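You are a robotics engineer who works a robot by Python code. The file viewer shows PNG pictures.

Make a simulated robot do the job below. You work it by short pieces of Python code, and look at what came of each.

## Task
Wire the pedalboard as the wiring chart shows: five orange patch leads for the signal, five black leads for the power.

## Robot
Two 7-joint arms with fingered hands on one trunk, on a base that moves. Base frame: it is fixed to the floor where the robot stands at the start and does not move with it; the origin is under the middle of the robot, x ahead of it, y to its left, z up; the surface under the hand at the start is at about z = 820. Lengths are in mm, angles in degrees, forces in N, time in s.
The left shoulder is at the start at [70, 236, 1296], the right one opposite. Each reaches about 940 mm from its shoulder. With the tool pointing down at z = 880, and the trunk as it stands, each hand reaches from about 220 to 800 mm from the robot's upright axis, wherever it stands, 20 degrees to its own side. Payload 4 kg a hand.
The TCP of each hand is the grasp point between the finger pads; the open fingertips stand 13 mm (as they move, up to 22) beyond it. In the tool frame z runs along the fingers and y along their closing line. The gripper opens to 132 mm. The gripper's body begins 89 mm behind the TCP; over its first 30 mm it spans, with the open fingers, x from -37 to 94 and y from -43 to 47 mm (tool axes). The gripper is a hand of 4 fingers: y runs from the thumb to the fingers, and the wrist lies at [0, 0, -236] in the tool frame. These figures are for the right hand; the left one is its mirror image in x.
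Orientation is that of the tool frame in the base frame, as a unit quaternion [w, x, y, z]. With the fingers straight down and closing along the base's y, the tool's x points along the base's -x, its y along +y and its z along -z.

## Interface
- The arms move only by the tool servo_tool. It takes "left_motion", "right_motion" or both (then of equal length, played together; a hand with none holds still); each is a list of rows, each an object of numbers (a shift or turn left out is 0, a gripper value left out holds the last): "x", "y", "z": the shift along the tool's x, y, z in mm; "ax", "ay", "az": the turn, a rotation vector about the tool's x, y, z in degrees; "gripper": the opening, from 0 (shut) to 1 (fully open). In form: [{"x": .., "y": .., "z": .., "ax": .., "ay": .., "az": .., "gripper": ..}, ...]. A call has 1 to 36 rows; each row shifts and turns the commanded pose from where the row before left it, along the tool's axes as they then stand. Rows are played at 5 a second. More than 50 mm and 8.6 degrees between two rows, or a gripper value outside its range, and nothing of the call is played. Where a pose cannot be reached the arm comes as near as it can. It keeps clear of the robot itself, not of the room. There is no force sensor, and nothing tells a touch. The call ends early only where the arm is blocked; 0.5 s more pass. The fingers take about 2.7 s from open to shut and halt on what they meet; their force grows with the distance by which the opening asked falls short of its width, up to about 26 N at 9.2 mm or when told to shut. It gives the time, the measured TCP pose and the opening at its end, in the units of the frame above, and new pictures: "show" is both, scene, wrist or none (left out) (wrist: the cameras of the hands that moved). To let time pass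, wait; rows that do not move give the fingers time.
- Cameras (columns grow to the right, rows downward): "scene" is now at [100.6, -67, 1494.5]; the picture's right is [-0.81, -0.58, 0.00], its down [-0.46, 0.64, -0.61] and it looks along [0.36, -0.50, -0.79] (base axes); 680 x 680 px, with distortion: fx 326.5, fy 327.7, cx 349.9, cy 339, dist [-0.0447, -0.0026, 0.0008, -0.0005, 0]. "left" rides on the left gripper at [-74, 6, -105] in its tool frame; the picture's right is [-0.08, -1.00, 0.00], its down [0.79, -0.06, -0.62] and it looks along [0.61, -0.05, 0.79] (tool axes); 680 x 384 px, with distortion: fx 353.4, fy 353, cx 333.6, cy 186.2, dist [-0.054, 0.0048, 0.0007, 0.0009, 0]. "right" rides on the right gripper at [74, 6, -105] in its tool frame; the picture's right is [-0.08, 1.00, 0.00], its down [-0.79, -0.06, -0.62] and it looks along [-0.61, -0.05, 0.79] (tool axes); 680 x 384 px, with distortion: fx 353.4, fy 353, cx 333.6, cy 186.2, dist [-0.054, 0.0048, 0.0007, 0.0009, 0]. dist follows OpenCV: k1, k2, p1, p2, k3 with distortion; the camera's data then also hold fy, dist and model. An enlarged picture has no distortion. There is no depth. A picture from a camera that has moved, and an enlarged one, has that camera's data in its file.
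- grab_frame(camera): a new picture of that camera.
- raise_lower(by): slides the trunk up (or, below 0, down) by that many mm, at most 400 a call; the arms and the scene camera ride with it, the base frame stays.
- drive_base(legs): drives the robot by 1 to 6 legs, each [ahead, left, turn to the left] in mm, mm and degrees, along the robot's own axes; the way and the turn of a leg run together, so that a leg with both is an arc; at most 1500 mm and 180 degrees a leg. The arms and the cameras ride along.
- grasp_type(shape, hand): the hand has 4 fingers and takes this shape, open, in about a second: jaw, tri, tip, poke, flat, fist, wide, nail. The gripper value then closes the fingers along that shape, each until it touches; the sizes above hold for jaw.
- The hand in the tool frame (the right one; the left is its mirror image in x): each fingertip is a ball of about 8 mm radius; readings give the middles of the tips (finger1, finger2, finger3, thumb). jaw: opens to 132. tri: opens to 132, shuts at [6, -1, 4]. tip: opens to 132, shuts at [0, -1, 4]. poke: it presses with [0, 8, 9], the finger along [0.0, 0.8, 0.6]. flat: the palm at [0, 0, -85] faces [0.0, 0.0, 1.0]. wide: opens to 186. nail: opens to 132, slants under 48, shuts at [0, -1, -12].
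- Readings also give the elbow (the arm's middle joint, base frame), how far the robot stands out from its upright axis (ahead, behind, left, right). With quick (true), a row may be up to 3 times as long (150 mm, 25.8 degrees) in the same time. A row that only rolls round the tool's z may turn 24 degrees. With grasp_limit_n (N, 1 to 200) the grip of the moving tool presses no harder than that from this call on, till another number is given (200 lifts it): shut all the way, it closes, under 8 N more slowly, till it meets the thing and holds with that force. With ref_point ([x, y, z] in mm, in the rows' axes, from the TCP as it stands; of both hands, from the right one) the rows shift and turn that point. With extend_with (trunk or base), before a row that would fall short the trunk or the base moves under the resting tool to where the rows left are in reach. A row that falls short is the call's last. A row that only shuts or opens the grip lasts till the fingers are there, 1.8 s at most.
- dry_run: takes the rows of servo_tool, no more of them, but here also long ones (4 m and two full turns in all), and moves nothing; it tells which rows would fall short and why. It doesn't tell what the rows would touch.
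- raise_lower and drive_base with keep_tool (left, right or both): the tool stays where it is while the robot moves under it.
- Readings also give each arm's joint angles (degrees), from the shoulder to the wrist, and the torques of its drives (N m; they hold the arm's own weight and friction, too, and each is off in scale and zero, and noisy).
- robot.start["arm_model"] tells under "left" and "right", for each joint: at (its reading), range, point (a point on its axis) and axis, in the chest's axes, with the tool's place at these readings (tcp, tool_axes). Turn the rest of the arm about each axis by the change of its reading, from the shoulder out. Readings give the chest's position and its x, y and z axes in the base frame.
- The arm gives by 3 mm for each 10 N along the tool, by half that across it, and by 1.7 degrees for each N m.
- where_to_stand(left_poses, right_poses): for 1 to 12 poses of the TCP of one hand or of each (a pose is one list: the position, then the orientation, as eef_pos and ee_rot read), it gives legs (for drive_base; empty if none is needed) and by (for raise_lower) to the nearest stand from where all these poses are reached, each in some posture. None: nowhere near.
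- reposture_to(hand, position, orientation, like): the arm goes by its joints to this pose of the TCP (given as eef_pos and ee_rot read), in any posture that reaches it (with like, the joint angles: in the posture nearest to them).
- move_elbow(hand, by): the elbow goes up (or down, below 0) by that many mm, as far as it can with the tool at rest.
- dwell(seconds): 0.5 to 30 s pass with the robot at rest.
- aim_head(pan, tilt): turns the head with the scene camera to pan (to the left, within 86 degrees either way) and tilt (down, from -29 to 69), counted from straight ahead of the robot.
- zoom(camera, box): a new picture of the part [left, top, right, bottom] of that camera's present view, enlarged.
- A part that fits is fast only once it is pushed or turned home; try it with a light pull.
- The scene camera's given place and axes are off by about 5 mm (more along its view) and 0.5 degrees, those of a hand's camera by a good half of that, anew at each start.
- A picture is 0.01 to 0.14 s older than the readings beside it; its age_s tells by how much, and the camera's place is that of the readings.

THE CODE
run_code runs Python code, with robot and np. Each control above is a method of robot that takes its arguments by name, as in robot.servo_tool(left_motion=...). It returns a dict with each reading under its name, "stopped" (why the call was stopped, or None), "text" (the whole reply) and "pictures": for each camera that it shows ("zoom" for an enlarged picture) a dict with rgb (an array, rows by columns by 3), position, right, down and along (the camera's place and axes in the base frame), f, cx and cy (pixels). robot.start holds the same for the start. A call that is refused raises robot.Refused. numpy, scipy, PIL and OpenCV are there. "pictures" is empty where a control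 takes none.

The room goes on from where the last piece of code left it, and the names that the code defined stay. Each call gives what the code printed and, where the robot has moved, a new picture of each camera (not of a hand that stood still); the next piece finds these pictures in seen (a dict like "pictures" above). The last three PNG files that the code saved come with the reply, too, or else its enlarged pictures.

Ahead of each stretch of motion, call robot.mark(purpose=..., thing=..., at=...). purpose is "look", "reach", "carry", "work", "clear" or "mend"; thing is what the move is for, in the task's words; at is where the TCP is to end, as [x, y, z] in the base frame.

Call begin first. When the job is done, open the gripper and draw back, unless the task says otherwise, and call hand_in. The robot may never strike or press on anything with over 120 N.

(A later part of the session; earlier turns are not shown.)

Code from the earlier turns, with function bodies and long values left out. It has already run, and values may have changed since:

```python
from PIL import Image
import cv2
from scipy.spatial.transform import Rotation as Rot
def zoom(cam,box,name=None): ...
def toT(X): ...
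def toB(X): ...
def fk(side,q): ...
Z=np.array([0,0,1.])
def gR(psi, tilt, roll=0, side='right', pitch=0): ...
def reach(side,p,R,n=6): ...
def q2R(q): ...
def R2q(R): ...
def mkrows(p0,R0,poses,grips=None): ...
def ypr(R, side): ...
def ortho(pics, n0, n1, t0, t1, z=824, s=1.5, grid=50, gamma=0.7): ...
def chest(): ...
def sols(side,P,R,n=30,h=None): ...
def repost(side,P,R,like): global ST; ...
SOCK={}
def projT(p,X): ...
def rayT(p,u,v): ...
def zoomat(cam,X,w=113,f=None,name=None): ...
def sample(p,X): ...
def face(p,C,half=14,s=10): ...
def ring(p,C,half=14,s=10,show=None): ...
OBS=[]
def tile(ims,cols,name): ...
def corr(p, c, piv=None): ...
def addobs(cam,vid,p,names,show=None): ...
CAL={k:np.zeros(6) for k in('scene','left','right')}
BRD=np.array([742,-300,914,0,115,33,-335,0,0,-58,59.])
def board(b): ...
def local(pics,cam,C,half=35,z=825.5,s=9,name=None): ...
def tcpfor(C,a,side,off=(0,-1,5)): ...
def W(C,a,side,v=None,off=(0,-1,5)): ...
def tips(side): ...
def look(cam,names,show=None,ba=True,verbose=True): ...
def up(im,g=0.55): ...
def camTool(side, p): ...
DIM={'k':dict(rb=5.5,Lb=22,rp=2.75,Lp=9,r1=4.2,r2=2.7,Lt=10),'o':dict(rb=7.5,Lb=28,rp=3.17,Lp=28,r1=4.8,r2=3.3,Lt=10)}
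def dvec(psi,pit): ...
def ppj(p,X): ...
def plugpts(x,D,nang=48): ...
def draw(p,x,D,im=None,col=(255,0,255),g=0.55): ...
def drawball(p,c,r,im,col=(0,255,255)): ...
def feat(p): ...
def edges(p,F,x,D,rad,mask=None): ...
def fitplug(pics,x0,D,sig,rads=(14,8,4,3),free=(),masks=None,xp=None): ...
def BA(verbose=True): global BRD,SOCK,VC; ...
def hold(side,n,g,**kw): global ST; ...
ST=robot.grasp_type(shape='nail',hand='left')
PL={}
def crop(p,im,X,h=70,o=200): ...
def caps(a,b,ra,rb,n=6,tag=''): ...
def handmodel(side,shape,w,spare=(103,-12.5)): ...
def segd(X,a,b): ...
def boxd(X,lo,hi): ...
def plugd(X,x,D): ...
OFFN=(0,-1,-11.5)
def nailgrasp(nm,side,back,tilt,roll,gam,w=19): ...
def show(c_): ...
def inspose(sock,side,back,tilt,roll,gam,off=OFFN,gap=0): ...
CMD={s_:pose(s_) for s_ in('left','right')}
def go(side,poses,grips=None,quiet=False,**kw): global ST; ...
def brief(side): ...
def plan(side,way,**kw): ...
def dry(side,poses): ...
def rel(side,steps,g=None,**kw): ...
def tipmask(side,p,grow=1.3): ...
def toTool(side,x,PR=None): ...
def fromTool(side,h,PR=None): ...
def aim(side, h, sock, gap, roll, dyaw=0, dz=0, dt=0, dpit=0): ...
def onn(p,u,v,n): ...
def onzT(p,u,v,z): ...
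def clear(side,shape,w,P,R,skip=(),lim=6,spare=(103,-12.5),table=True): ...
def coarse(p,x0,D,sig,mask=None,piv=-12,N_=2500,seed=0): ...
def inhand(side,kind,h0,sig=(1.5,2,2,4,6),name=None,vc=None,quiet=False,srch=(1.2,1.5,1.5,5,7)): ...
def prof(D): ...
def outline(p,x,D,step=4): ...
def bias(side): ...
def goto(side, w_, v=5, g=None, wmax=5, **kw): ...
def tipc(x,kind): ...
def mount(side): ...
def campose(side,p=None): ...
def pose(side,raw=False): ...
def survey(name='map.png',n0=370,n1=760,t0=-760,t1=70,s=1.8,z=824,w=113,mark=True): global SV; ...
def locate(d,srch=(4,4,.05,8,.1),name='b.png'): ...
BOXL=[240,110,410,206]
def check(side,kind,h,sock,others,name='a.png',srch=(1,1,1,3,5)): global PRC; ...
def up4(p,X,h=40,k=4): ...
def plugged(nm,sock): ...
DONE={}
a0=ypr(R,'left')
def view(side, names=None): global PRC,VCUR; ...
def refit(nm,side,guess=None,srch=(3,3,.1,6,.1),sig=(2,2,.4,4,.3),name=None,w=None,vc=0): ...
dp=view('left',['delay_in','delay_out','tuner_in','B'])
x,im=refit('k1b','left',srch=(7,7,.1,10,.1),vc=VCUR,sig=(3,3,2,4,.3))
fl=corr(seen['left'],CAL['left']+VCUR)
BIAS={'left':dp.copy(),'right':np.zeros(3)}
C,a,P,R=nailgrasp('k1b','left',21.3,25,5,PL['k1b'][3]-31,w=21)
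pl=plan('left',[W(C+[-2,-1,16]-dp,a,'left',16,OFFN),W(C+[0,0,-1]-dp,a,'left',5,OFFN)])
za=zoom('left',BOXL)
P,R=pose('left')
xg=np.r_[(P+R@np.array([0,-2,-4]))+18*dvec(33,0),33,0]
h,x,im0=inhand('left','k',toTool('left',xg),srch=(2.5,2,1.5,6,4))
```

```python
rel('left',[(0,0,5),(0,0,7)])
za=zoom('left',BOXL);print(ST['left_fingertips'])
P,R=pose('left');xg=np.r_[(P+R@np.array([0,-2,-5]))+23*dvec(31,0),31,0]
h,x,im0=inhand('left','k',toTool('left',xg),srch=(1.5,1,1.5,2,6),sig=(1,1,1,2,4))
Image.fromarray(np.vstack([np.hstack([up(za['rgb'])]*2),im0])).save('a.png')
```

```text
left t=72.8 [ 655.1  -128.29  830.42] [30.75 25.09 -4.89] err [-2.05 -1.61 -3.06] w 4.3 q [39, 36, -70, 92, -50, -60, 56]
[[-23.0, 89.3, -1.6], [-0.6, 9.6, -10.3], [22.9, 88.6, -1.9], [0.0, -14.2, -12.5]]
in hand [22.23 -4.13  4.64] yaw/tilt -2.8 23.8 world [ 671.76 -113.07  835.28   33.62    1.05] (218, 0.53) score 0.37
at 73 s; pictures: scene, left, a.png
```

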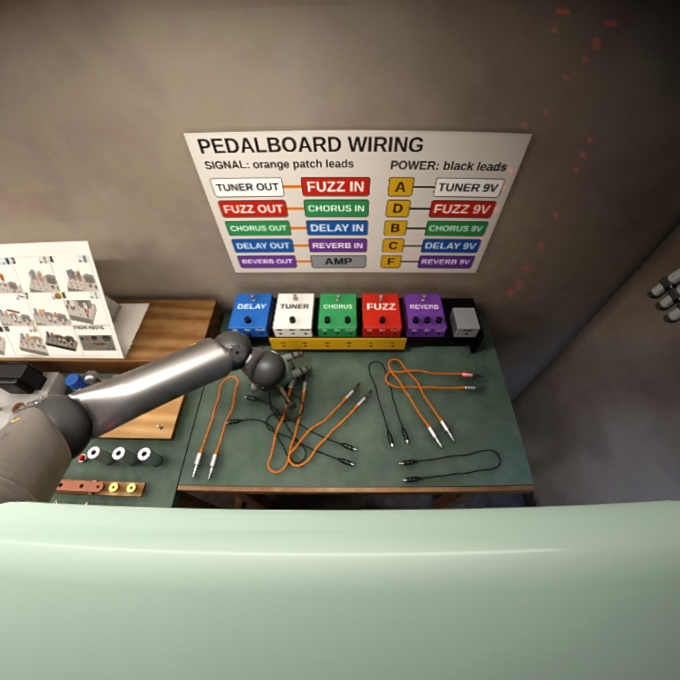

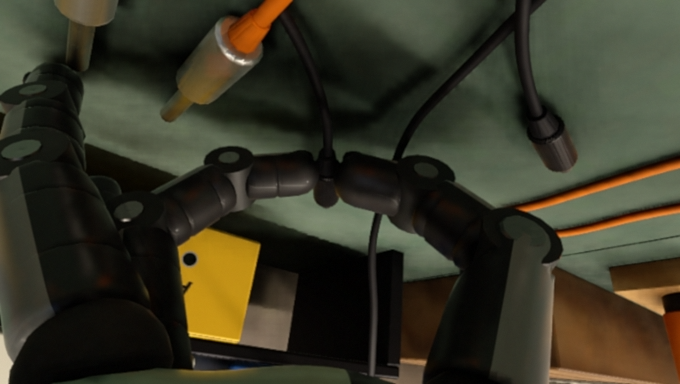

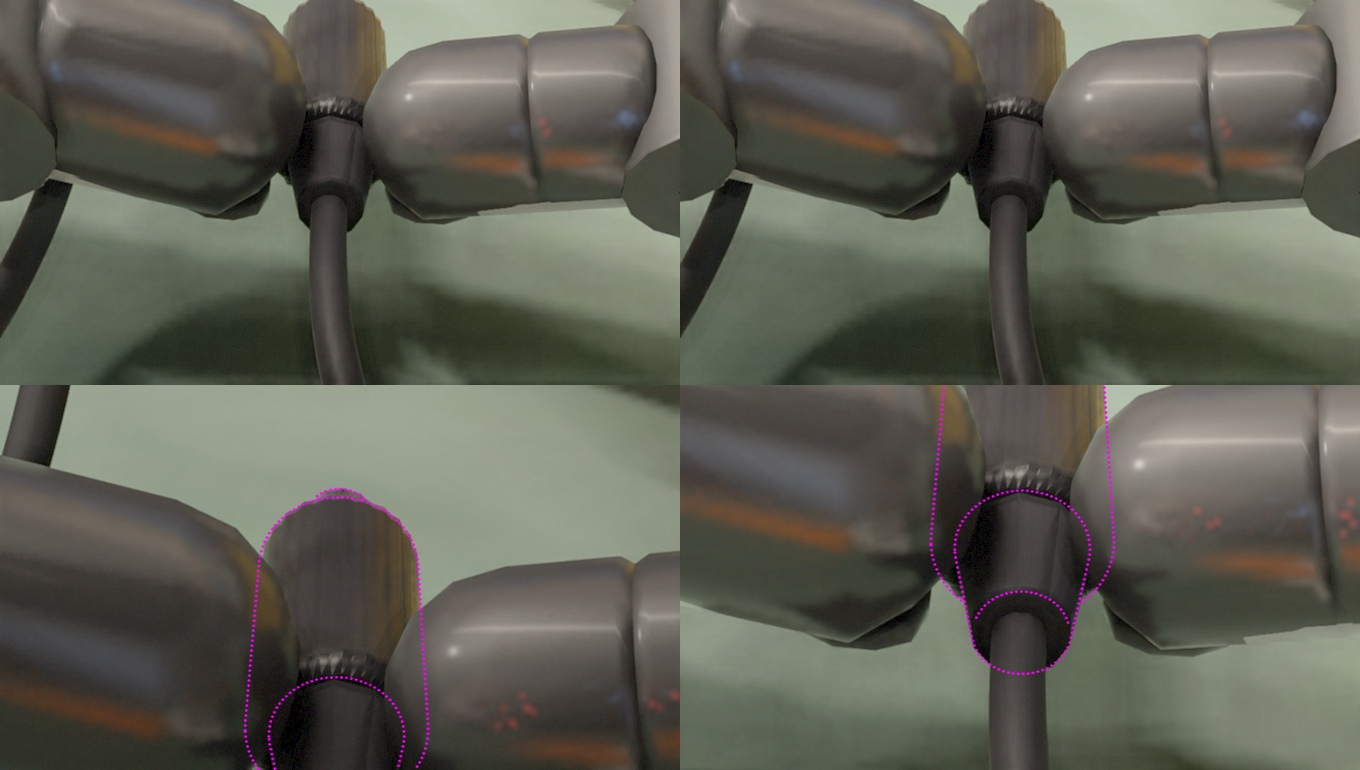

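```python
def cl(side,w_,skip,spare,lim=5,w=4,shape='nail'): return clear(side,shape,w,w_[0],gR(*w_[1:4],side),skip,lim,spare=spare)
for dy in(0,-2,-3):
    w0=aim('left',h,'C',0,10,dyaw=dy);print(dy,w0[1:],cl('left',w0,['k1b'],(88,-1.5)))
w1=aim('left',h,'C',16,10,dyaw=-2);b=BIAS['left']
pl=plan('left',[([660,-140,862],24,25,-7,10),([676,-225,874],4,24,-10,16),([685,-262,866],*w1[1:],12),(w1[0]-b,*w1[1:],6)]);print(len(pl),dry('left',pl),[min(clear('left','nail',4,P,R,['k1b'],30,spare=(88,-1.5)).values(),default=30) for P,R in pl])
go('left',pl);print(ST['left_fingertips'],ST['left_joint torques'])
OT=['A','B','D','E','tuner_9v','tuner_out','chorus_in']
h,x=check('left','k',h,'C',OT,srch=(1.5,1,1.5,3,8))
```

```text
0 (np.float64(-3.22064779508183), np.float64(24.28981674932594), -10) {'front/supply': -1.6, 'front/plate': 3.1}
-2 (np.float64(-5.220647791791695), np.float64(24.28981674873242), -10) {'front/supply': 1.5}
-3 (np.float64(-6.220647787761828), np.float64(24.289816748132964), -10) {'front/supply': 3.1}
16 every row is in reach [10.4, 12.3, 13.9, 16.4, 18.7, 20.5, 22.2, 23.8, 25.5, 27.5, 30.0, 30, 28.8, 24.2, 18.9, 16.0]
left t=76.5 [ 697.57 -271.76  858.93] [-5.18 24.1  -9.99] err [-1.83 -2.38 -1.55] w 4.3 q [49, 28, -78, 86, -44, -41, 26]
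[[-23.4, 90.8, -2.4], [-0.6, 9.6, -10.3], [22.6, 91.2, -2.6], [0.0, -13.8, -12.4]] [17.81, 1.15, 7.12, 3.92, 0.9, -0.06, -0.05]
h [23.49 -2.53  0.41] yaw/tilt 1.6 10.0 | tip [-8.37 -2.53  6.72] front [-17.26  -1.92   4.47] yaw,pitch -3.9 14.2 obs 3 true-cmd [-2.07 -2.35 -1.87]
at 77 s; pictures: scene, left, a.png
```

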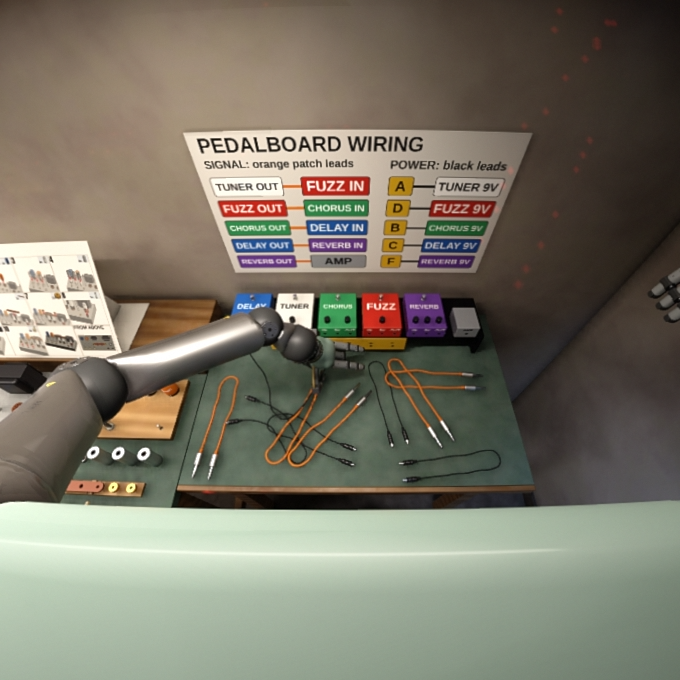

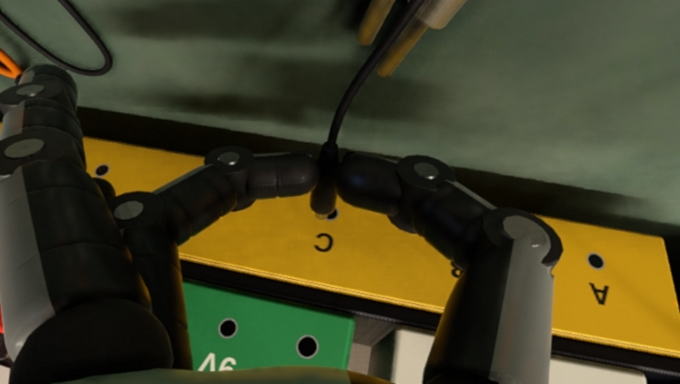

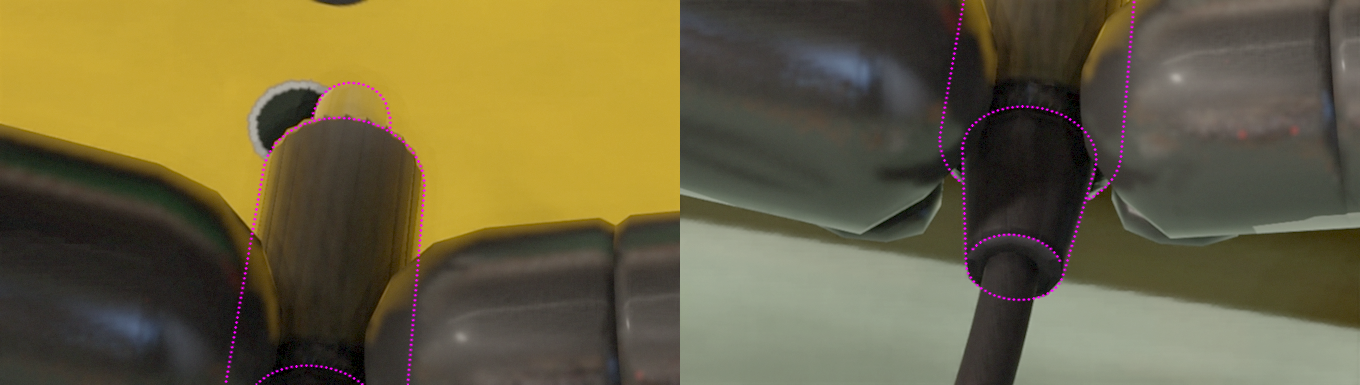

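```python
hold('left',2,0.0,grasp_limit_n=14);print(ST['left_fingertips'])
h,x=check('left','k',h,'C',OT,srch=(1.5,1,1.5,3,6))
```

```text
left t=77.8 [ 697.5  -271.52  858.83] [-5.17 24.11 -9.95] err [-1.9  -2.14 -1.65] w 2.3 q [49, 28, -78, 86, -44, -41, 26]
[[-22.8, 79.3, 3.1], [0.5, 7.7, -10.6], [23.3, 80.0, 3.1], [0.0, -13.8, -12.4]]
h [23.16 -2.6   0.56] yaw/tilt 1.5 10.3 | tip [-8.67 -2.22  6.24] front [-17.57  -1.61   4.04] yaw,pitch -3.9 13.9 obs 2 true-cmd [-2.11 -2.12 -1.96]
at 78 s; pictures: scene, a.png
```

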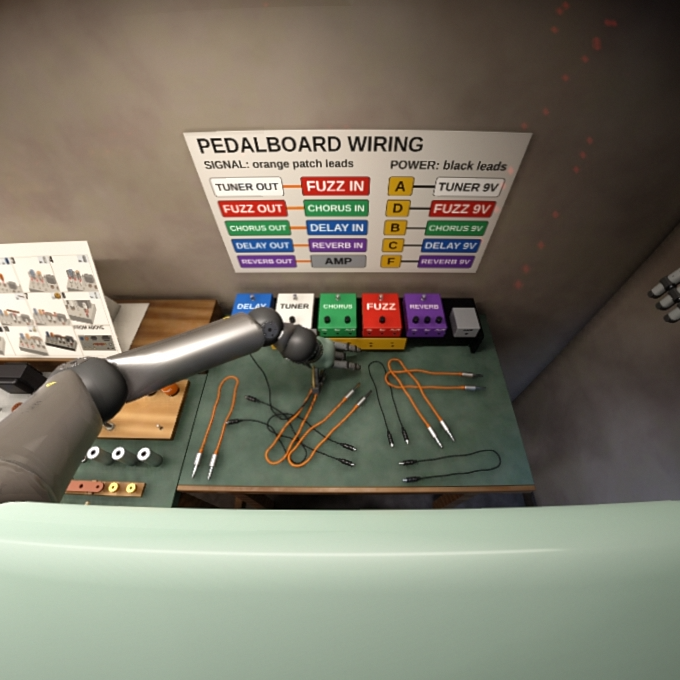

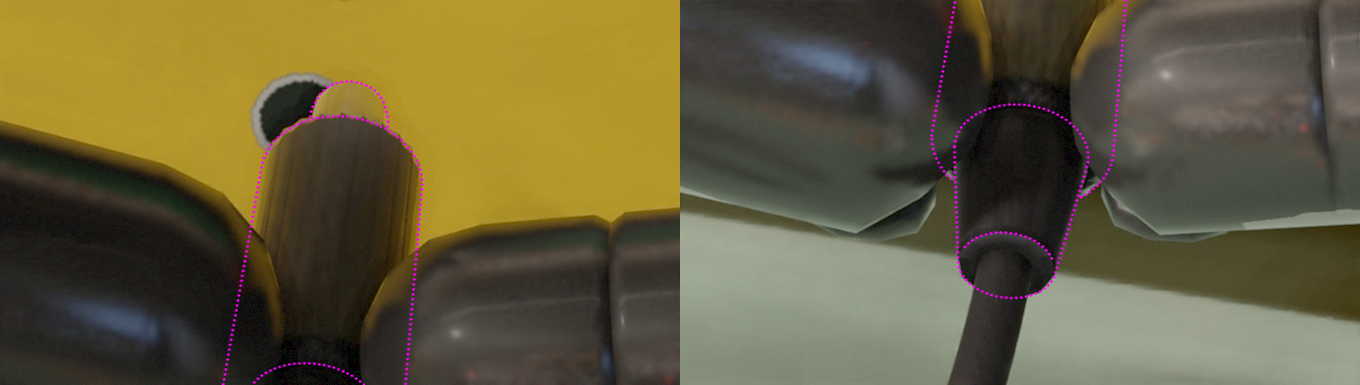

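```python
def gotrue(side,w_,v=5,wmax=5,g=None,**kw):
    dp=PRC[0]-CMD[side][0];dr=Rot.from_matrix(PRC[1]@CMD[side][1].T).as_rotvec();R=Rot.from_rotvec(-dr).as_matrix()@gR(*w_[1:4],side)
    pl=plan(side,[(w_[0]-dp,*ypr(R,side),v)],wmax=wmax);go(side,pl,None if g is None else [g]*len(pl),**kw)
for dy in(-4,-5,-6):
    w0=aim('left',h,'C',0,10,dyaw=dy);print(dy,w0[1:],cl('left',w0,['k1b'],(79,3)))
gotrue('left',aim('left',h,'C',12.5,10,dyaw=-5,dt=.55))
OT=['A','B','D','E','tuner_9v','tuner_out','chorus_in','chorus_9v']
h,x=check('left','k',h,'C',OT,srch=(1.5,1,1.5,3,6));print(ST['left_joint torques'])
```

```text
-4 (np.float64(-2.8249754924935835), np.float64(9.992226371069457), -10) {'front/supply': -4.6, 'front/plate': -1.5, 'front/pedals': -0.7}
-5 (np.float64(-3.8249780850975514), np.float64(9.9922274686765), -10) {'front/supply': -3.2, 'front/plate': -0.5, 'front/pedals': 0.3, 'palm/pedals': 4.5}
-6 (np.float64(-4.82498141352679), np.float64(9.992228952913578), -10) {'front/supply': -1.8, 'front/plate': 0.5, 'front/pedals': 1.2, 'palm/pedals': 3.9}
left t=78.8 [ 701.13 -268.85  860.36] [-4.06  9.99 -9.95] err [-1.93 -2.14 -1.49] w 2.3 q [54, 21, -73, 70, -63, -30, 30]
h [23.87 -2.76  1.04] yaw/tilt 1.5 9.7 | tip [-2.64 -0.6  -0.02] front [-11.79   0.23  -0.12] yaw,pitch -5.2 0.6 obs 3 true-cmd [-2.1  -2.42 -1.63]
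[20.32, 0.56, 6.58, 3.65, 0.51, -0.03, -0.01]
at 79 s; pictures: scene, left, a.png
```

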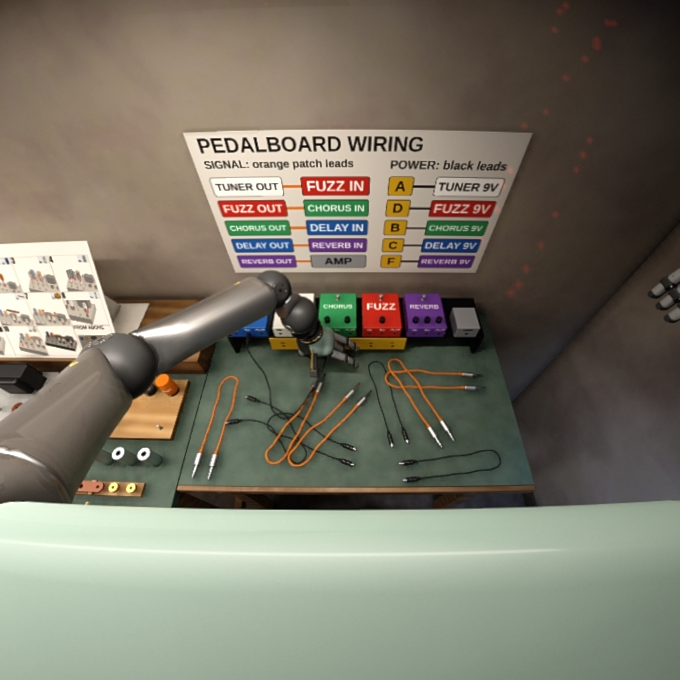

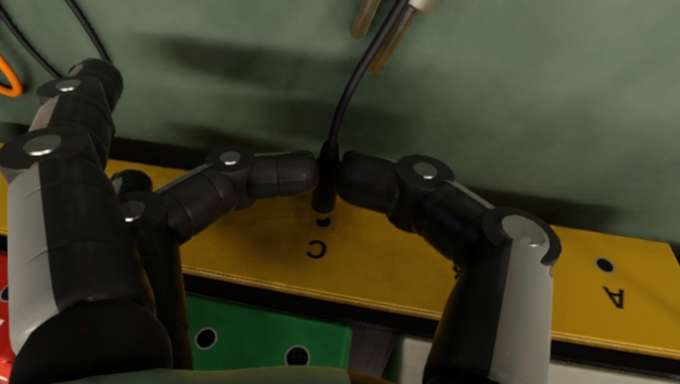

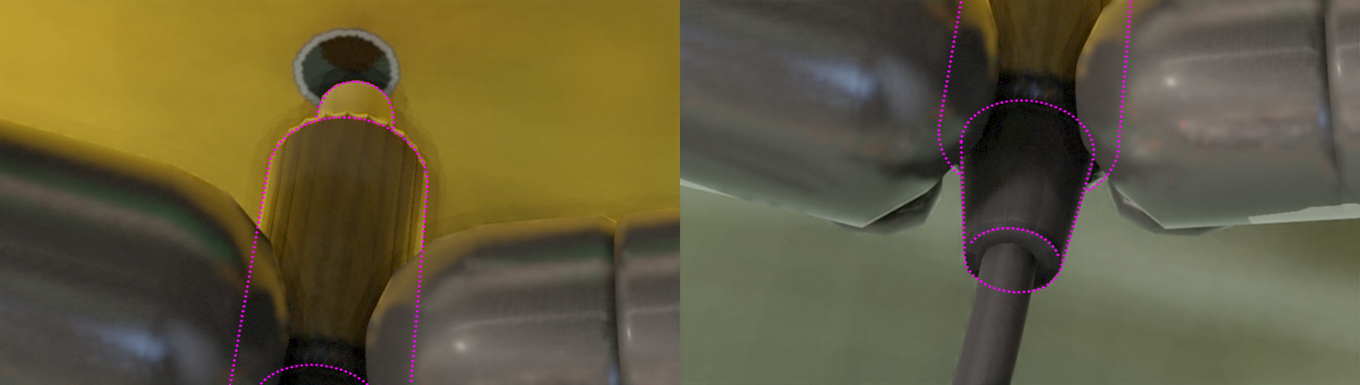

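```python
def relrot(side,steps,piv=(0,-2,-5),g=None,**kw):
    # steps: (dn,dt,dz,dyaw,dtilt) per row, turning about the pinch
    p,R=CMD[side];a=np.array(ypr(R,side));C=p+R@np.array(piv,float);ps=[]
    for s_ in steps:
        C=C+np.array(s_[:3],float);a=a+[s_[3],s_[4],0];R=gR(*a,side);ps.append((C-R@np.array(piv,float),R))
    go(side,ps,None if g is None else [g]*len(ps),**kw)
robot.mark(purpose='work',thing='black plug into socket C',at=list(toB(CMD['left'][0]+[12,0,0])))
relrot('left',[(1,.4,0,0,0),(2,0,0,0,0),(2,0,0,0,0),(2,-.4,0,-.5,0),(2,-.6,0,-1,0),(1.5,-.4,0,-1,0)],grasp_limit_n=20)
h,x=check('left','k',h,'C',OT,srch=(2,1,1.5,3,6));print(ST['left_joint torques'],ST['left_fingertips'])
print(clear('left','nail',2,*PRC,['k1b'],6,spare=ST['left_fingertips'][2][1:]))
```

```text
left t=80.6 [ 708.31 -268.4   859.08] [ -6.5    9.94 -10.  ] err [-5.13 -0.67 -2.76] w 1.2 q [55, 20, -73, 67, -63, -28, 26]
h [22.71 -3.11  0.25] yaw/tilt -0.6 7.9 | tip [4.16 0.1  0.26] front [-4.99  0.93 -0.05] yaw,pitch -5.2 2.0 obs 2 true-cmd [-4.67 -0.22 -2.13]
[24.52, 0.61, 8.99, 3.08, 2.89, -0.66, -0.11] [[-22.7, 78.2, 4.0], [0.1, 7.6, -10.0], [22.8, 77.5, 3.1], [-0.3, -13.7, -12.0]]
{'front/supply': 4.9}
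at 81 s; pictures: scene, left, a.png
```

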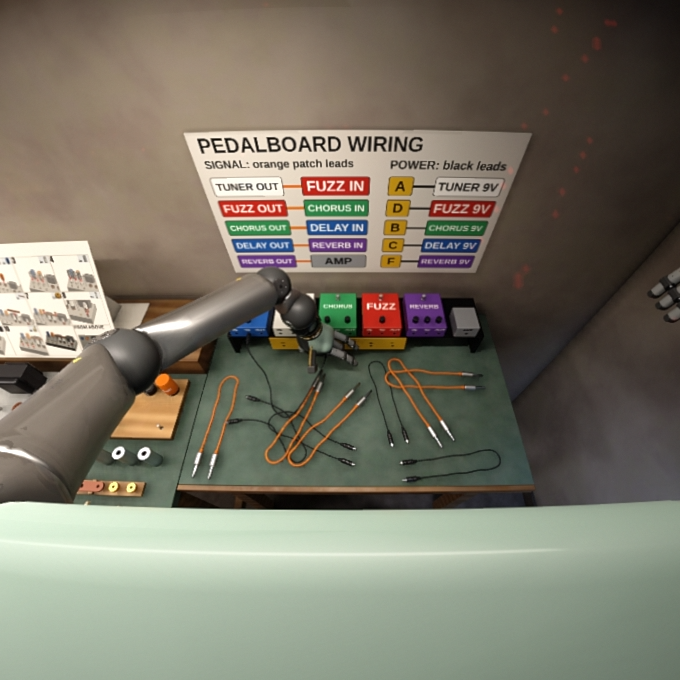

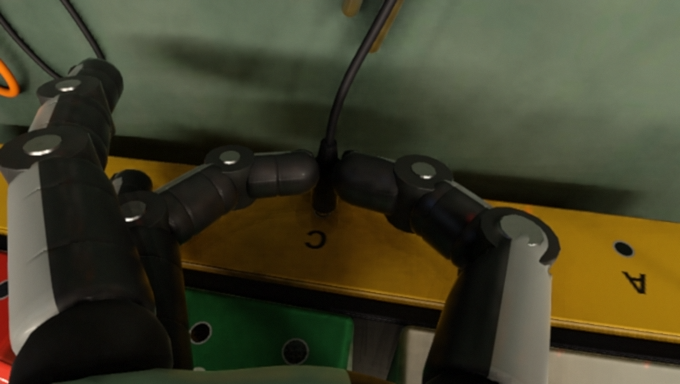

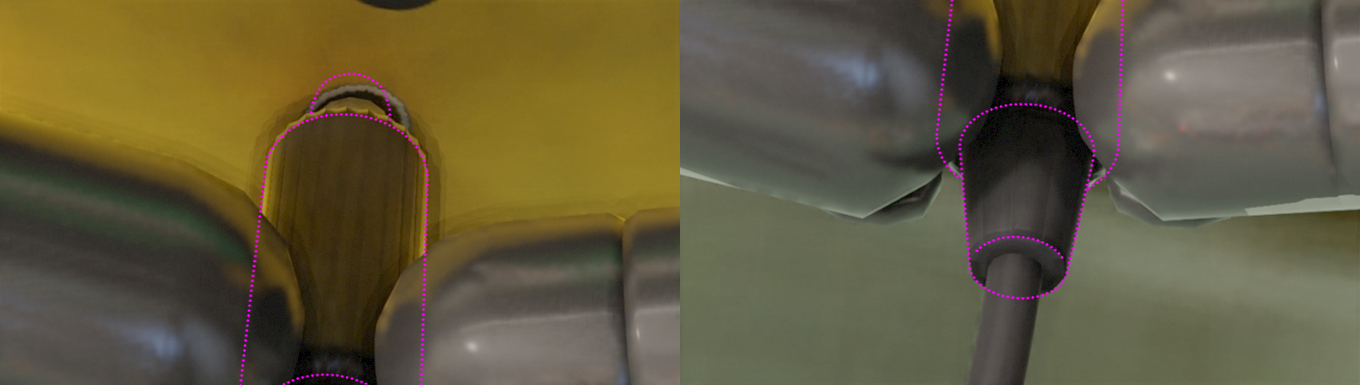

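```python
relrot('left',[(2,-.3,0,0,0),(2,-.3,0,-.5,0),(2,0,0,-.5,0),(1.5,0,0,0,0)])
h,x=check('left','k',h,'C',OT,srch=(2,1,1.5,3,6));print(ST['left_joint torques'],ST['left_fingertips'])
print(clear('left','nail',2,*PRC,['k1b'],6,spare=ST['left_fingertips'][2][1:]))
```

```text
left t=81.6 [ 716.48 -269.06  858.56] [ -7.37   9.79 -10.1 ] err [-4.41 -0.72 -3.28] w 1.1 q [56, 19, -74, 64, -63, -26, 24]
h [15.32 -3.28 -1.94] yaw/tilt -0.5 6.8 | tip [4.52 0.08 0.42] front [-4.6   1.03 -0.04] yaw,pitch -5.9 2.9 obs 1 true-cmd [-4.3  -0.44 -2.94]
[24.63, -1.35, 8.67, 3.48, 2.82, -0.19, -0.1] [[-22.7, 78.2, 4.0], [0.1, 7.6, -10.0], [22.8, 77.5, 3.1], [-0.3, -13.7, -12.0]]
{'front/supply': -1.8, 'palm/pedals': -0.6, 'front/plate': -0.4, 'front/pedals': -0.1}
at 82 s; pictures: scene, left, a.png
```

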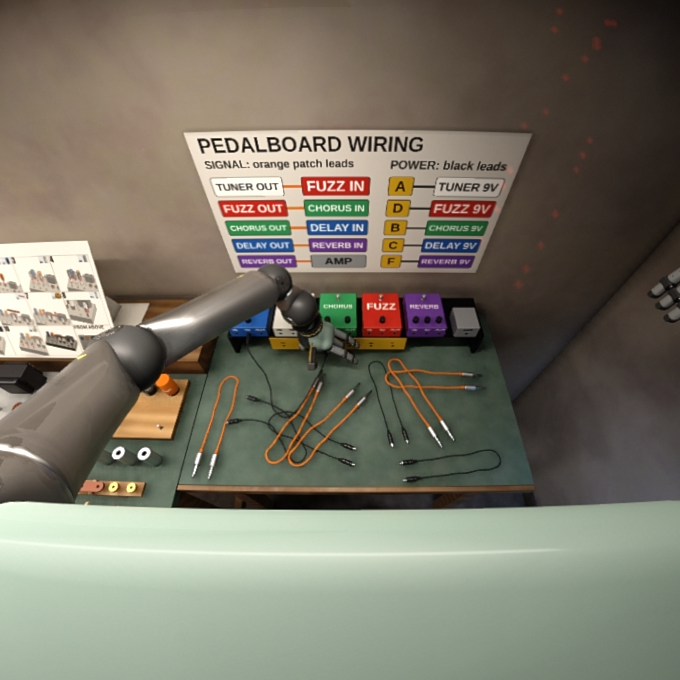

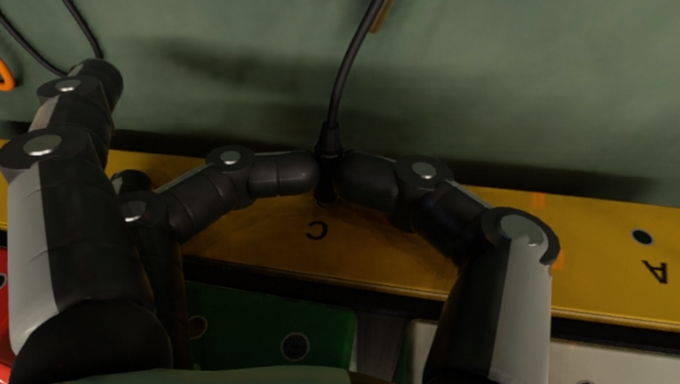

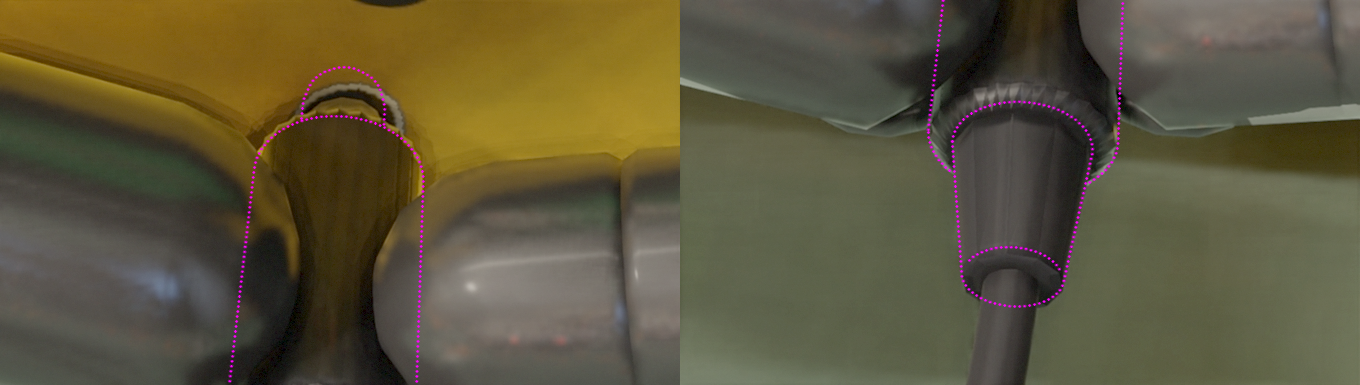

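```python
robot.mark(purpose='mend',thing='black plug in socket C: straighten and grip farther back',at=list(toB(CMD['left'][0]+[-12,0,0])))
relrot('left',[(-2.2,.2,0,1,0),(0,-.3,0,2,0)])
h,x=check('left','k',h,'C',OT,srch=(2,1,1.5,3,6));print(ST['left_joint torques'])
hold('left',1,0.0,grasp_limit_n=1)
relrot('left',[(-2,0,0,.5,1),(-2,0,0,.5,1)])
h,x=check('left','k',h,'C',OT,srch=(3,1,1.5,3,6));print(ST['left_joint torques'])
```

```text
left t=82.4 [ 716.07 -270.13  859.08] [-5.69  9.77 -9.74] err [-2.77 -1.72 -2.76] w 1.1 q [55, 19, -73, 65, -63, -28, 26]
h [14.94 -3.55 -1.62] yaw/tilt -0.8 8.2 | tip [3.2  0.6  0.19] front [-5.97  1.27 -0.03] yaw,pitch -4.2 1.4 obs 1 true-cmd [-3.25 -0.82 -2.62]
[23.25, 0.3, 8.14, 2.8, 2.12, -0.27, 0.44]
left t=83.1 [ 715.87 -270.17  859.41] [-5.67  9.79 -9.8 ] err [-2.97 -1.76 -2.43] w 1.5 q [55, 19, -73, 66, -63, -28, 26]
left t=84.1 [ 714.06 -269.48  861.05] [ -3.52  11.93 -10.  ] err [-1.   -1.07 -0.83] w 2.9 q [54, 20, -73, 70, -61, -30, 29]
h [16.44 -3.26  0.62] yaw/tilt -1.7 10.0 | tip [ 3.14 -0.13 -0.07] front [-6.04  0.08 -0.33] yaw,pitch -1.3 1.7 obs 3 true-cmd [-1.06 -1.95 -1.53]
[19.54, -0.2, 7.1, 4.37, 0.79, 0.38, -0.01]
at 84 s; pictures: scene, left, a.png
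```

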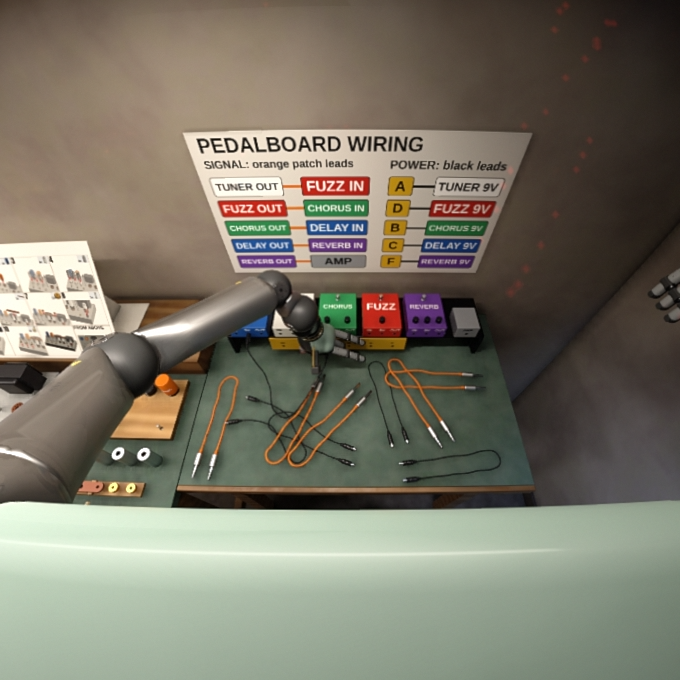

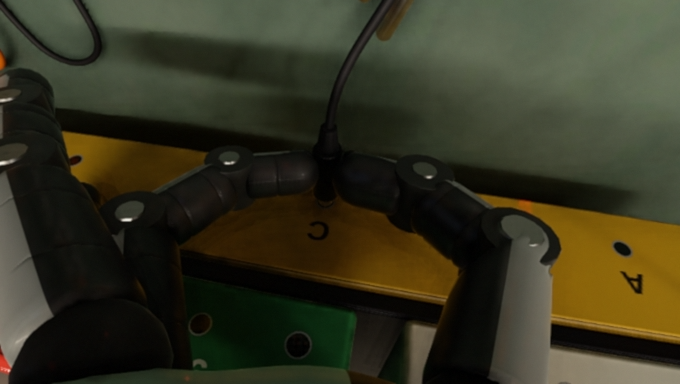

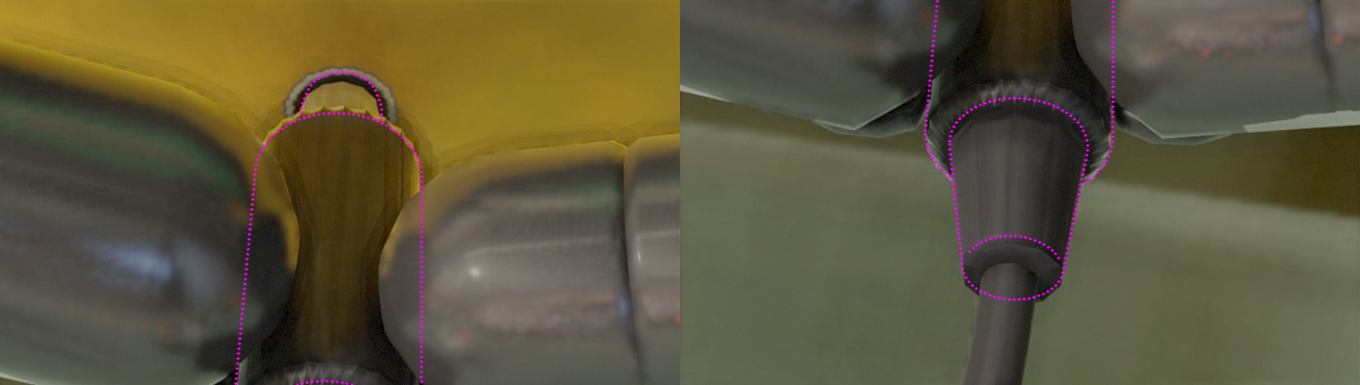

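```python
print(ST['left_fingertips'])
relrot('left',[(-2,0,0,0,2),(-2,0,0,0,2),(-1,0,0,0,2)])
h,x=check('left','k',(h[0]+[3,0,3],dvec(0,0)*0+[np.cos(.27),-.02,np.sin(.27)]),'C',OT,srch=(3,1,1.5,3,6));print(ST['left_joint torques'],ST['left_fingertips'])
```

```text
[[-23.2, 96.7, -7.3], [0.1, 8.8, -10.6], [23.1, 96.2, -6.4], [0.0, -14.1, -12.1]]
left t=85.1 [ 710.79 -271.64  860.83] [-3.52 18.18 -9.85] err [ 0.22 -3.23 -1.18] w 2.4 q [51, 24, -74, 78, -54, -36, 29]
h [20.62 -3.99  4.7 ] yaw/tilt -2.9 9.8 | tip [ 3.56  0.1  -0.06] front [-5.54 -0.09 -1.3 ] yaw,pitch 1.2 7.7 obs 3 true-cmd [-0.85 -2.48 -1.67]
[18.34, 1.05, 6.94, 3.67, 0.93, 0.12, -0.07] [[-22.7, 97.0, -6.9], [0.3, 7.0, -10.6], [23.0, 98.8, -8.3], [-0.8, -12.0, -11.4]]
at 85 s; pictures: scene, left, a.png
```

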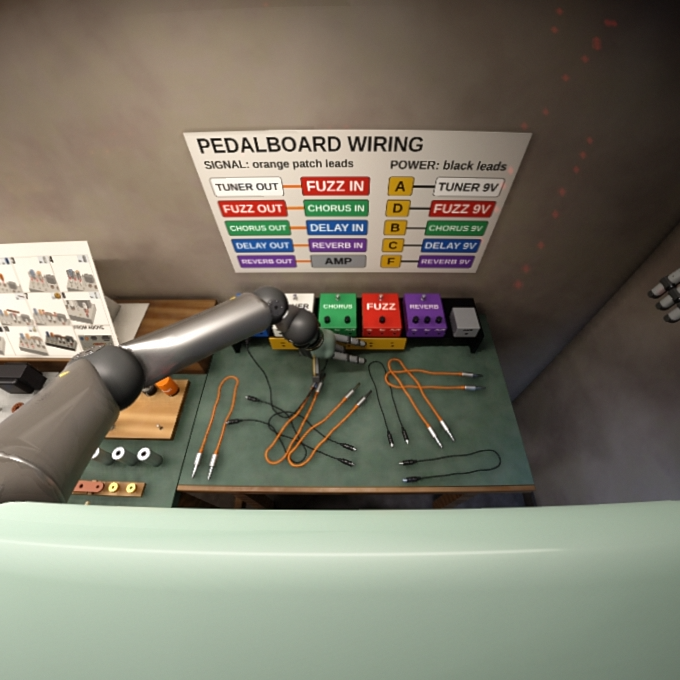

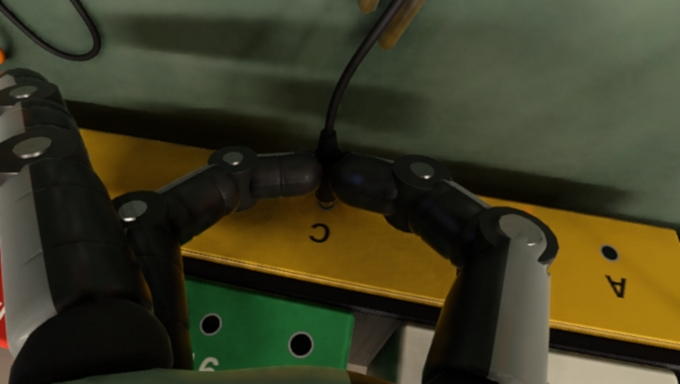

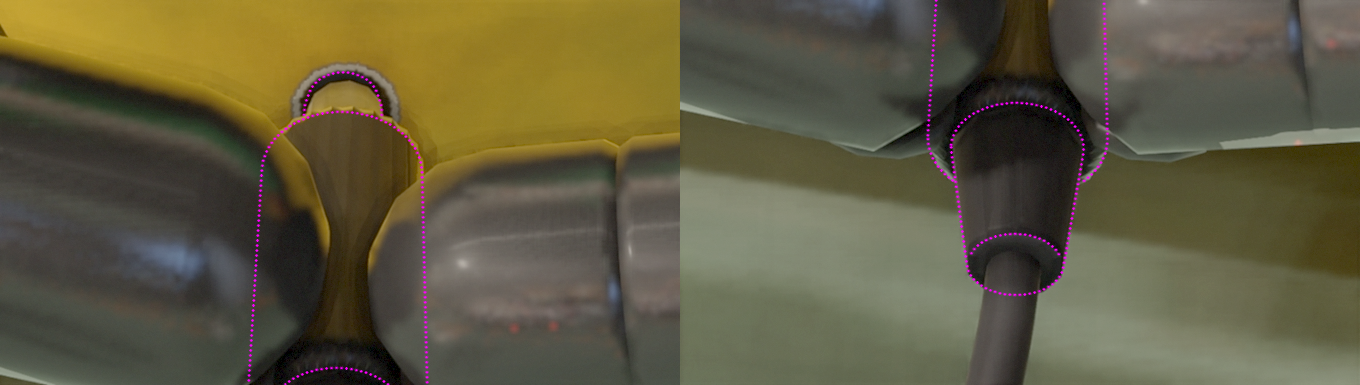

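```python
xp=x.copy();Cg=xp[:3]-21.5*dvec(xp[3],xp[4]);a=(BRD[3]-8,25,-10);OFFE=(0,-1.5,-11.3)
dp=np.array([-1.5,-2.2,-1.6]);w_=W(Cg-dp,a,'left',4,OFFE);print(Cg,cl('left',W(Cg+[5.5,0,4],(a[0],18,-10),'left',4,OFFE),['k1b'],(90,-2.5),w=9))
hold('left',1,0.13,grasp_limit_n=10)
pl=plan('left',[w_],wmax=4);go('left',pl)
za=zoom('left',BOXL)
hold('left',2,0.025);print(ST['left_fingertips'])
P,R=pose('left');h,x=check('left','k',toTool('left',xp),'C',OT,srch=(2,1.5,1.5,5,6));print(ST['left_joint torques']);Image.fromarray(up(za['rgb'])).save('b.png')
```

```text
[ 709.69 -268.23  858.69] {'front/supply': 1.8}
left t=86.2 [ 711.14 -271.62  860.57] [-3.49 18.14 -9.91] err [ 0.57 -3.21 -1.44] w 16.0 q [51, 24, -74, 78, -54, -36, 29]
left t=87.5 [ 713.77 -271.54  849.21] [-8.1  24.94 -9.85] err [-1.67 -1.6  -1.26] w 16.9 q [49, 27, -79, 81, -41, -37, 20]
left t=89.0 [ 716.14 -271.73  848.88] [-8.45 24.82 -9.81] err [ 0.7  -1.79 -1.59] w 7.3 q [49, 27, -79, 81, -41, -37, 20]
[[-23.1, 87.0, -1.2], [-0.2, 10.6, -12.0], [22.3, 88.8, -0.9], [-0.4, -13.9, -12.6]]
h [19.2  -4.68 -8.2 ] yaw/tilt -7.5 15.6 | tip [2.02 1.3  0.94] front [-7.08  1.15 -0.29] yaw,pitch 0.9 7.7 obs 2 true-cmd [-0.83 -1.88 -2.15]
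[17.42, 0.41, 6.9, 4.2, 0.92, 0.17, -0.05]
at 89 s; pictures: scene, left, a.png, b.png
```

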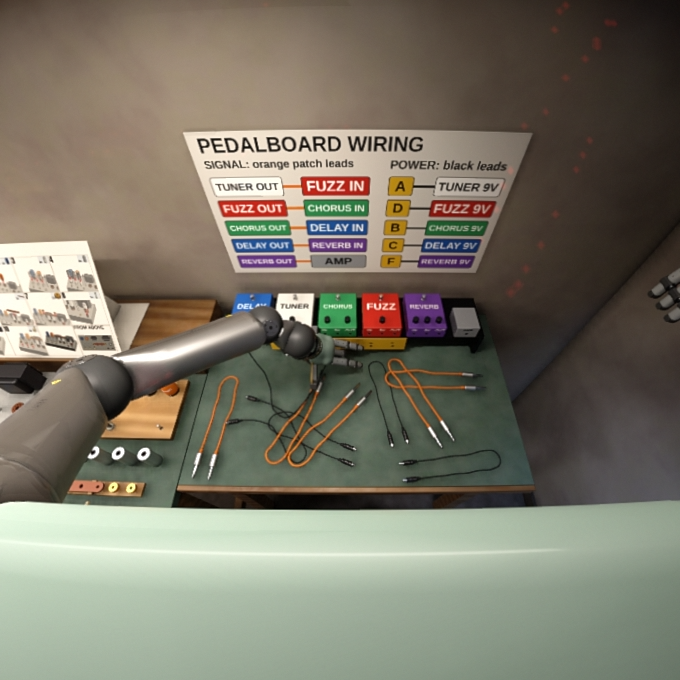

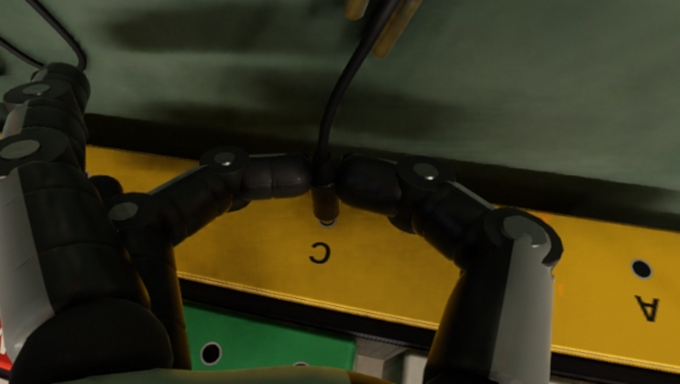

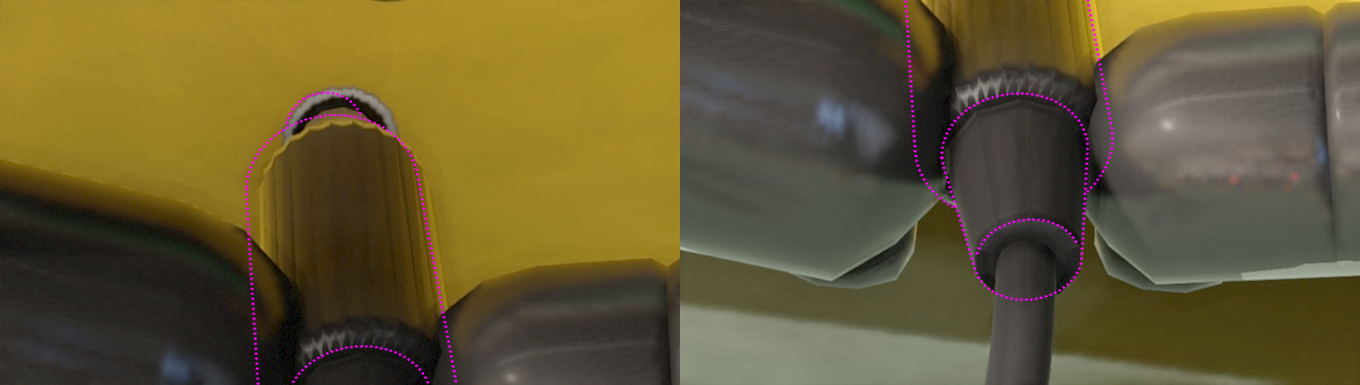

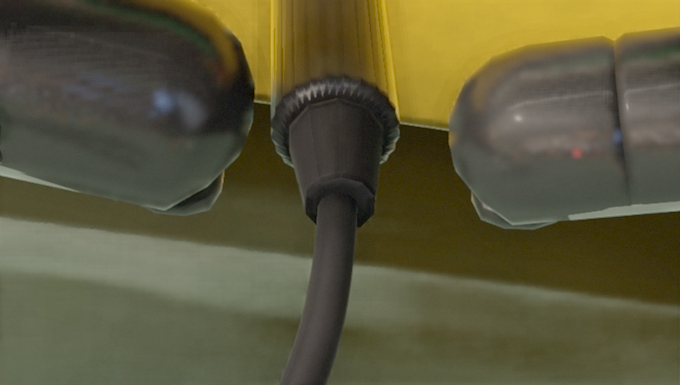

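```python
_outline=outline
def outline(p,x,D,step=4):
    ol=_outline(p,x,D,step);d=dvec(x[3],x[4]);nb=dvec(BRD[3],0)
    if (x[:3]+D['Lp']*d-BRD[:3])@nb<0.5:return ol
    X=plugpts(x,D)[1];return [o for o in ol if o[0]!=1 or (X[o[1]]*(1-o[3])+X[o[2]]*o[3]-BRD[:3])@nb<-0.7]
OT=[s for s in SOCK if s not in('C','delay_9v')]
h,x=check('left','k',(h[0]+[1,1,1],h[1]),'C',OT,srch=(1.5,1.5,1.5,4,5))
```

```text
h [19.27 -4.84 -9.57] yaw/tilt -8.0 13.7 | tip [1.62 1.93 2.31] front [-7.44  1.66  0.8 ] yaw,pitch 1.7 9.5 obs 2 true-cmd [-0.67 -1.85 -2.12]
at 89 s; pictures: a.png
```

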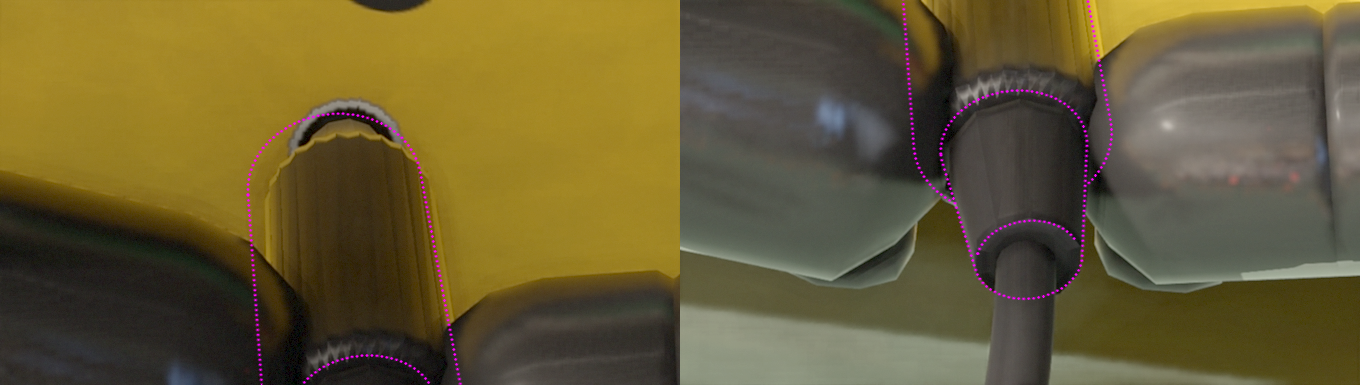

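```python
def gradimg(p,bl=1.2):
    G=cv2.GaussianBlur(feat(p),(0,0),bl);return cv2.Sobel(G,cv2.CV_32F,1,0)/8*bl,cv2.Sobel(G,cv2.CV_32F,0,1)/8*bl
def score(p,gr,m,xb,XS,D):
    ol=outline(p,xb,D,5);X=plugpts(xb,D);Q=np.array([X[k][i]*(1-f)+X[k][j]*f for k,i,j,f,u,n in ol]);nr=np.array([o[5] for o in ol]);H,W_=m.shape
    RR=lambda y:Rot.from_euler('ZY',np.stack([y[...,3],-y[...,4]],-1),degrees=True).as_matrix()
    U=ppj(p,np.einsum('nij,mj->nmi',RR(XS),(Q-xb[:3])@RR(xb))+XS[:,None,:3]);iu=np.clip(U[...,0].round().astype(int),0,W_-1);iv=np.clip(U[...,1].round().astype(int),0,H-1)
    gx,gy=gr[0][iv,iu],gr[1][iv,iu];a=np.linalg.norm(gx*nr[None,:,0:1]+gy*nr[None,:,1:2],axis=-1);b=np.linalg.norm(-gx*nr[None,:,1:2]+gy*nr[None,:,0:1],axis=-1)
    ok=(U[...,0]>0)&(U[...,0]<W_-1)&(U[...,1]>0)&(U[...,1]<H-1)&(m[iv,iu]==0)
    return (np.tanh(np.maximum(a-b,0)/6)*ok).sum(1)/len(Q)
def seated(cam,kind,sock,gap0,yaw0=0,pit0=0,sg=(2.5,4,4,.25,.25),vc=0,name='a.png',s_list=None):
    D=DIM[kind];cal=CAL[cam]+vc;nb=dvec(BRD[3],0);tb=dvec(BRD[3]+90,0);rg=np.random.default_rng(1)
    def tox(Y):
        a,b=np.radians(Y[:,1]+BRD[3]),np.radians(Y[:,2]);d=np.stack([np.cos(a)*np.cos(b),np.sin(a)*np.cos(b),np.sin(b)],1)
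        return np.c_[SOCK[sock]+np.outer(Y[:,3],tb)+np.outer(Y[:,4],Z)+0.7*nb-(Y[:,0:1]+.7)*d,Y[:,1]+BRD[3],Y[:,2]]
    y0=np.array([gap0,yaw0,pit0,0,0.]);x0=tox(y0[None])[0];d=dvec(x0[3],x0[4]);f=corr(robot.grab_frame(camera=cam)['pictures'][cam],cal)
    ps=[corr(zoomat(cam,x0[:3]+s_*d,113,f),cal) for s_ in (s_list or ((-4,-27) if kind=='k' else (-2,-28)))]
    ms=[tipmask(cam,p) if cam!='scene' else np.zeros(p['rgb'].shape[:2],np.uint8) for p in ps];sg=np.array(sg);pop=y0+rg.normal(size=(3000,5))*sg;best=y0
    for bl,shr in((4,.3),(2.5,.15),(1.5,.07),(1,.03)):
        xb=tox(best[None])[0];sc=sum(score(p,gradimg(p,bl),m,xb,tox(pop),D) for p,m in zip(ps,ms))/len(ps)-0.004*(((pop-y0)/sg)**2).sum(1)
        o=np.argsort(-sc)[:40];best=pop[o[0]].copy();top=sc[o[0]];pop=pop[o[(rg.random(2000)**2*40).astype(int)]]+rg.normal(size=(2000,5))*sg*shr*rg.random((2000,1))*[1,1,1,3,3];pop[0]=best
    x=tox(best[None])[0];print(sock,'gap %.2f yaw %.1f pitch %.1f off'%tuple(best[:3]),best[3:],'score %.2f'%top)
    im=np.hstack([draw(p,x,D) if cam=='scene' else draw(p,x,D)[::-1,::-1] for p in ps])
    if name:Image.fromarray(im).save(name)
    return x,best,im
vl=max(k[1] for k in VC if k[0]=='left')
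x,y,im=seated('left','k','C',5.6,0,7,vc=VC[('left',vl)]);h=toTool('left',x,PRC);print(h,cl('left',(PRC[0],*ypr(PRC[1],'left')),['k1b'],(88,-1),lim=10,w=7))
```

```text
C gap 7.24 yaw -1.2 pitch 6.6 off [-0.1   0.11] score 0.19
(array([18.92, -3.6 , -7.69]), array([ 0.95, -0.1 ,  0.29])) {'front/supply': 5.9}
at 89 s; pictures: a.png
```

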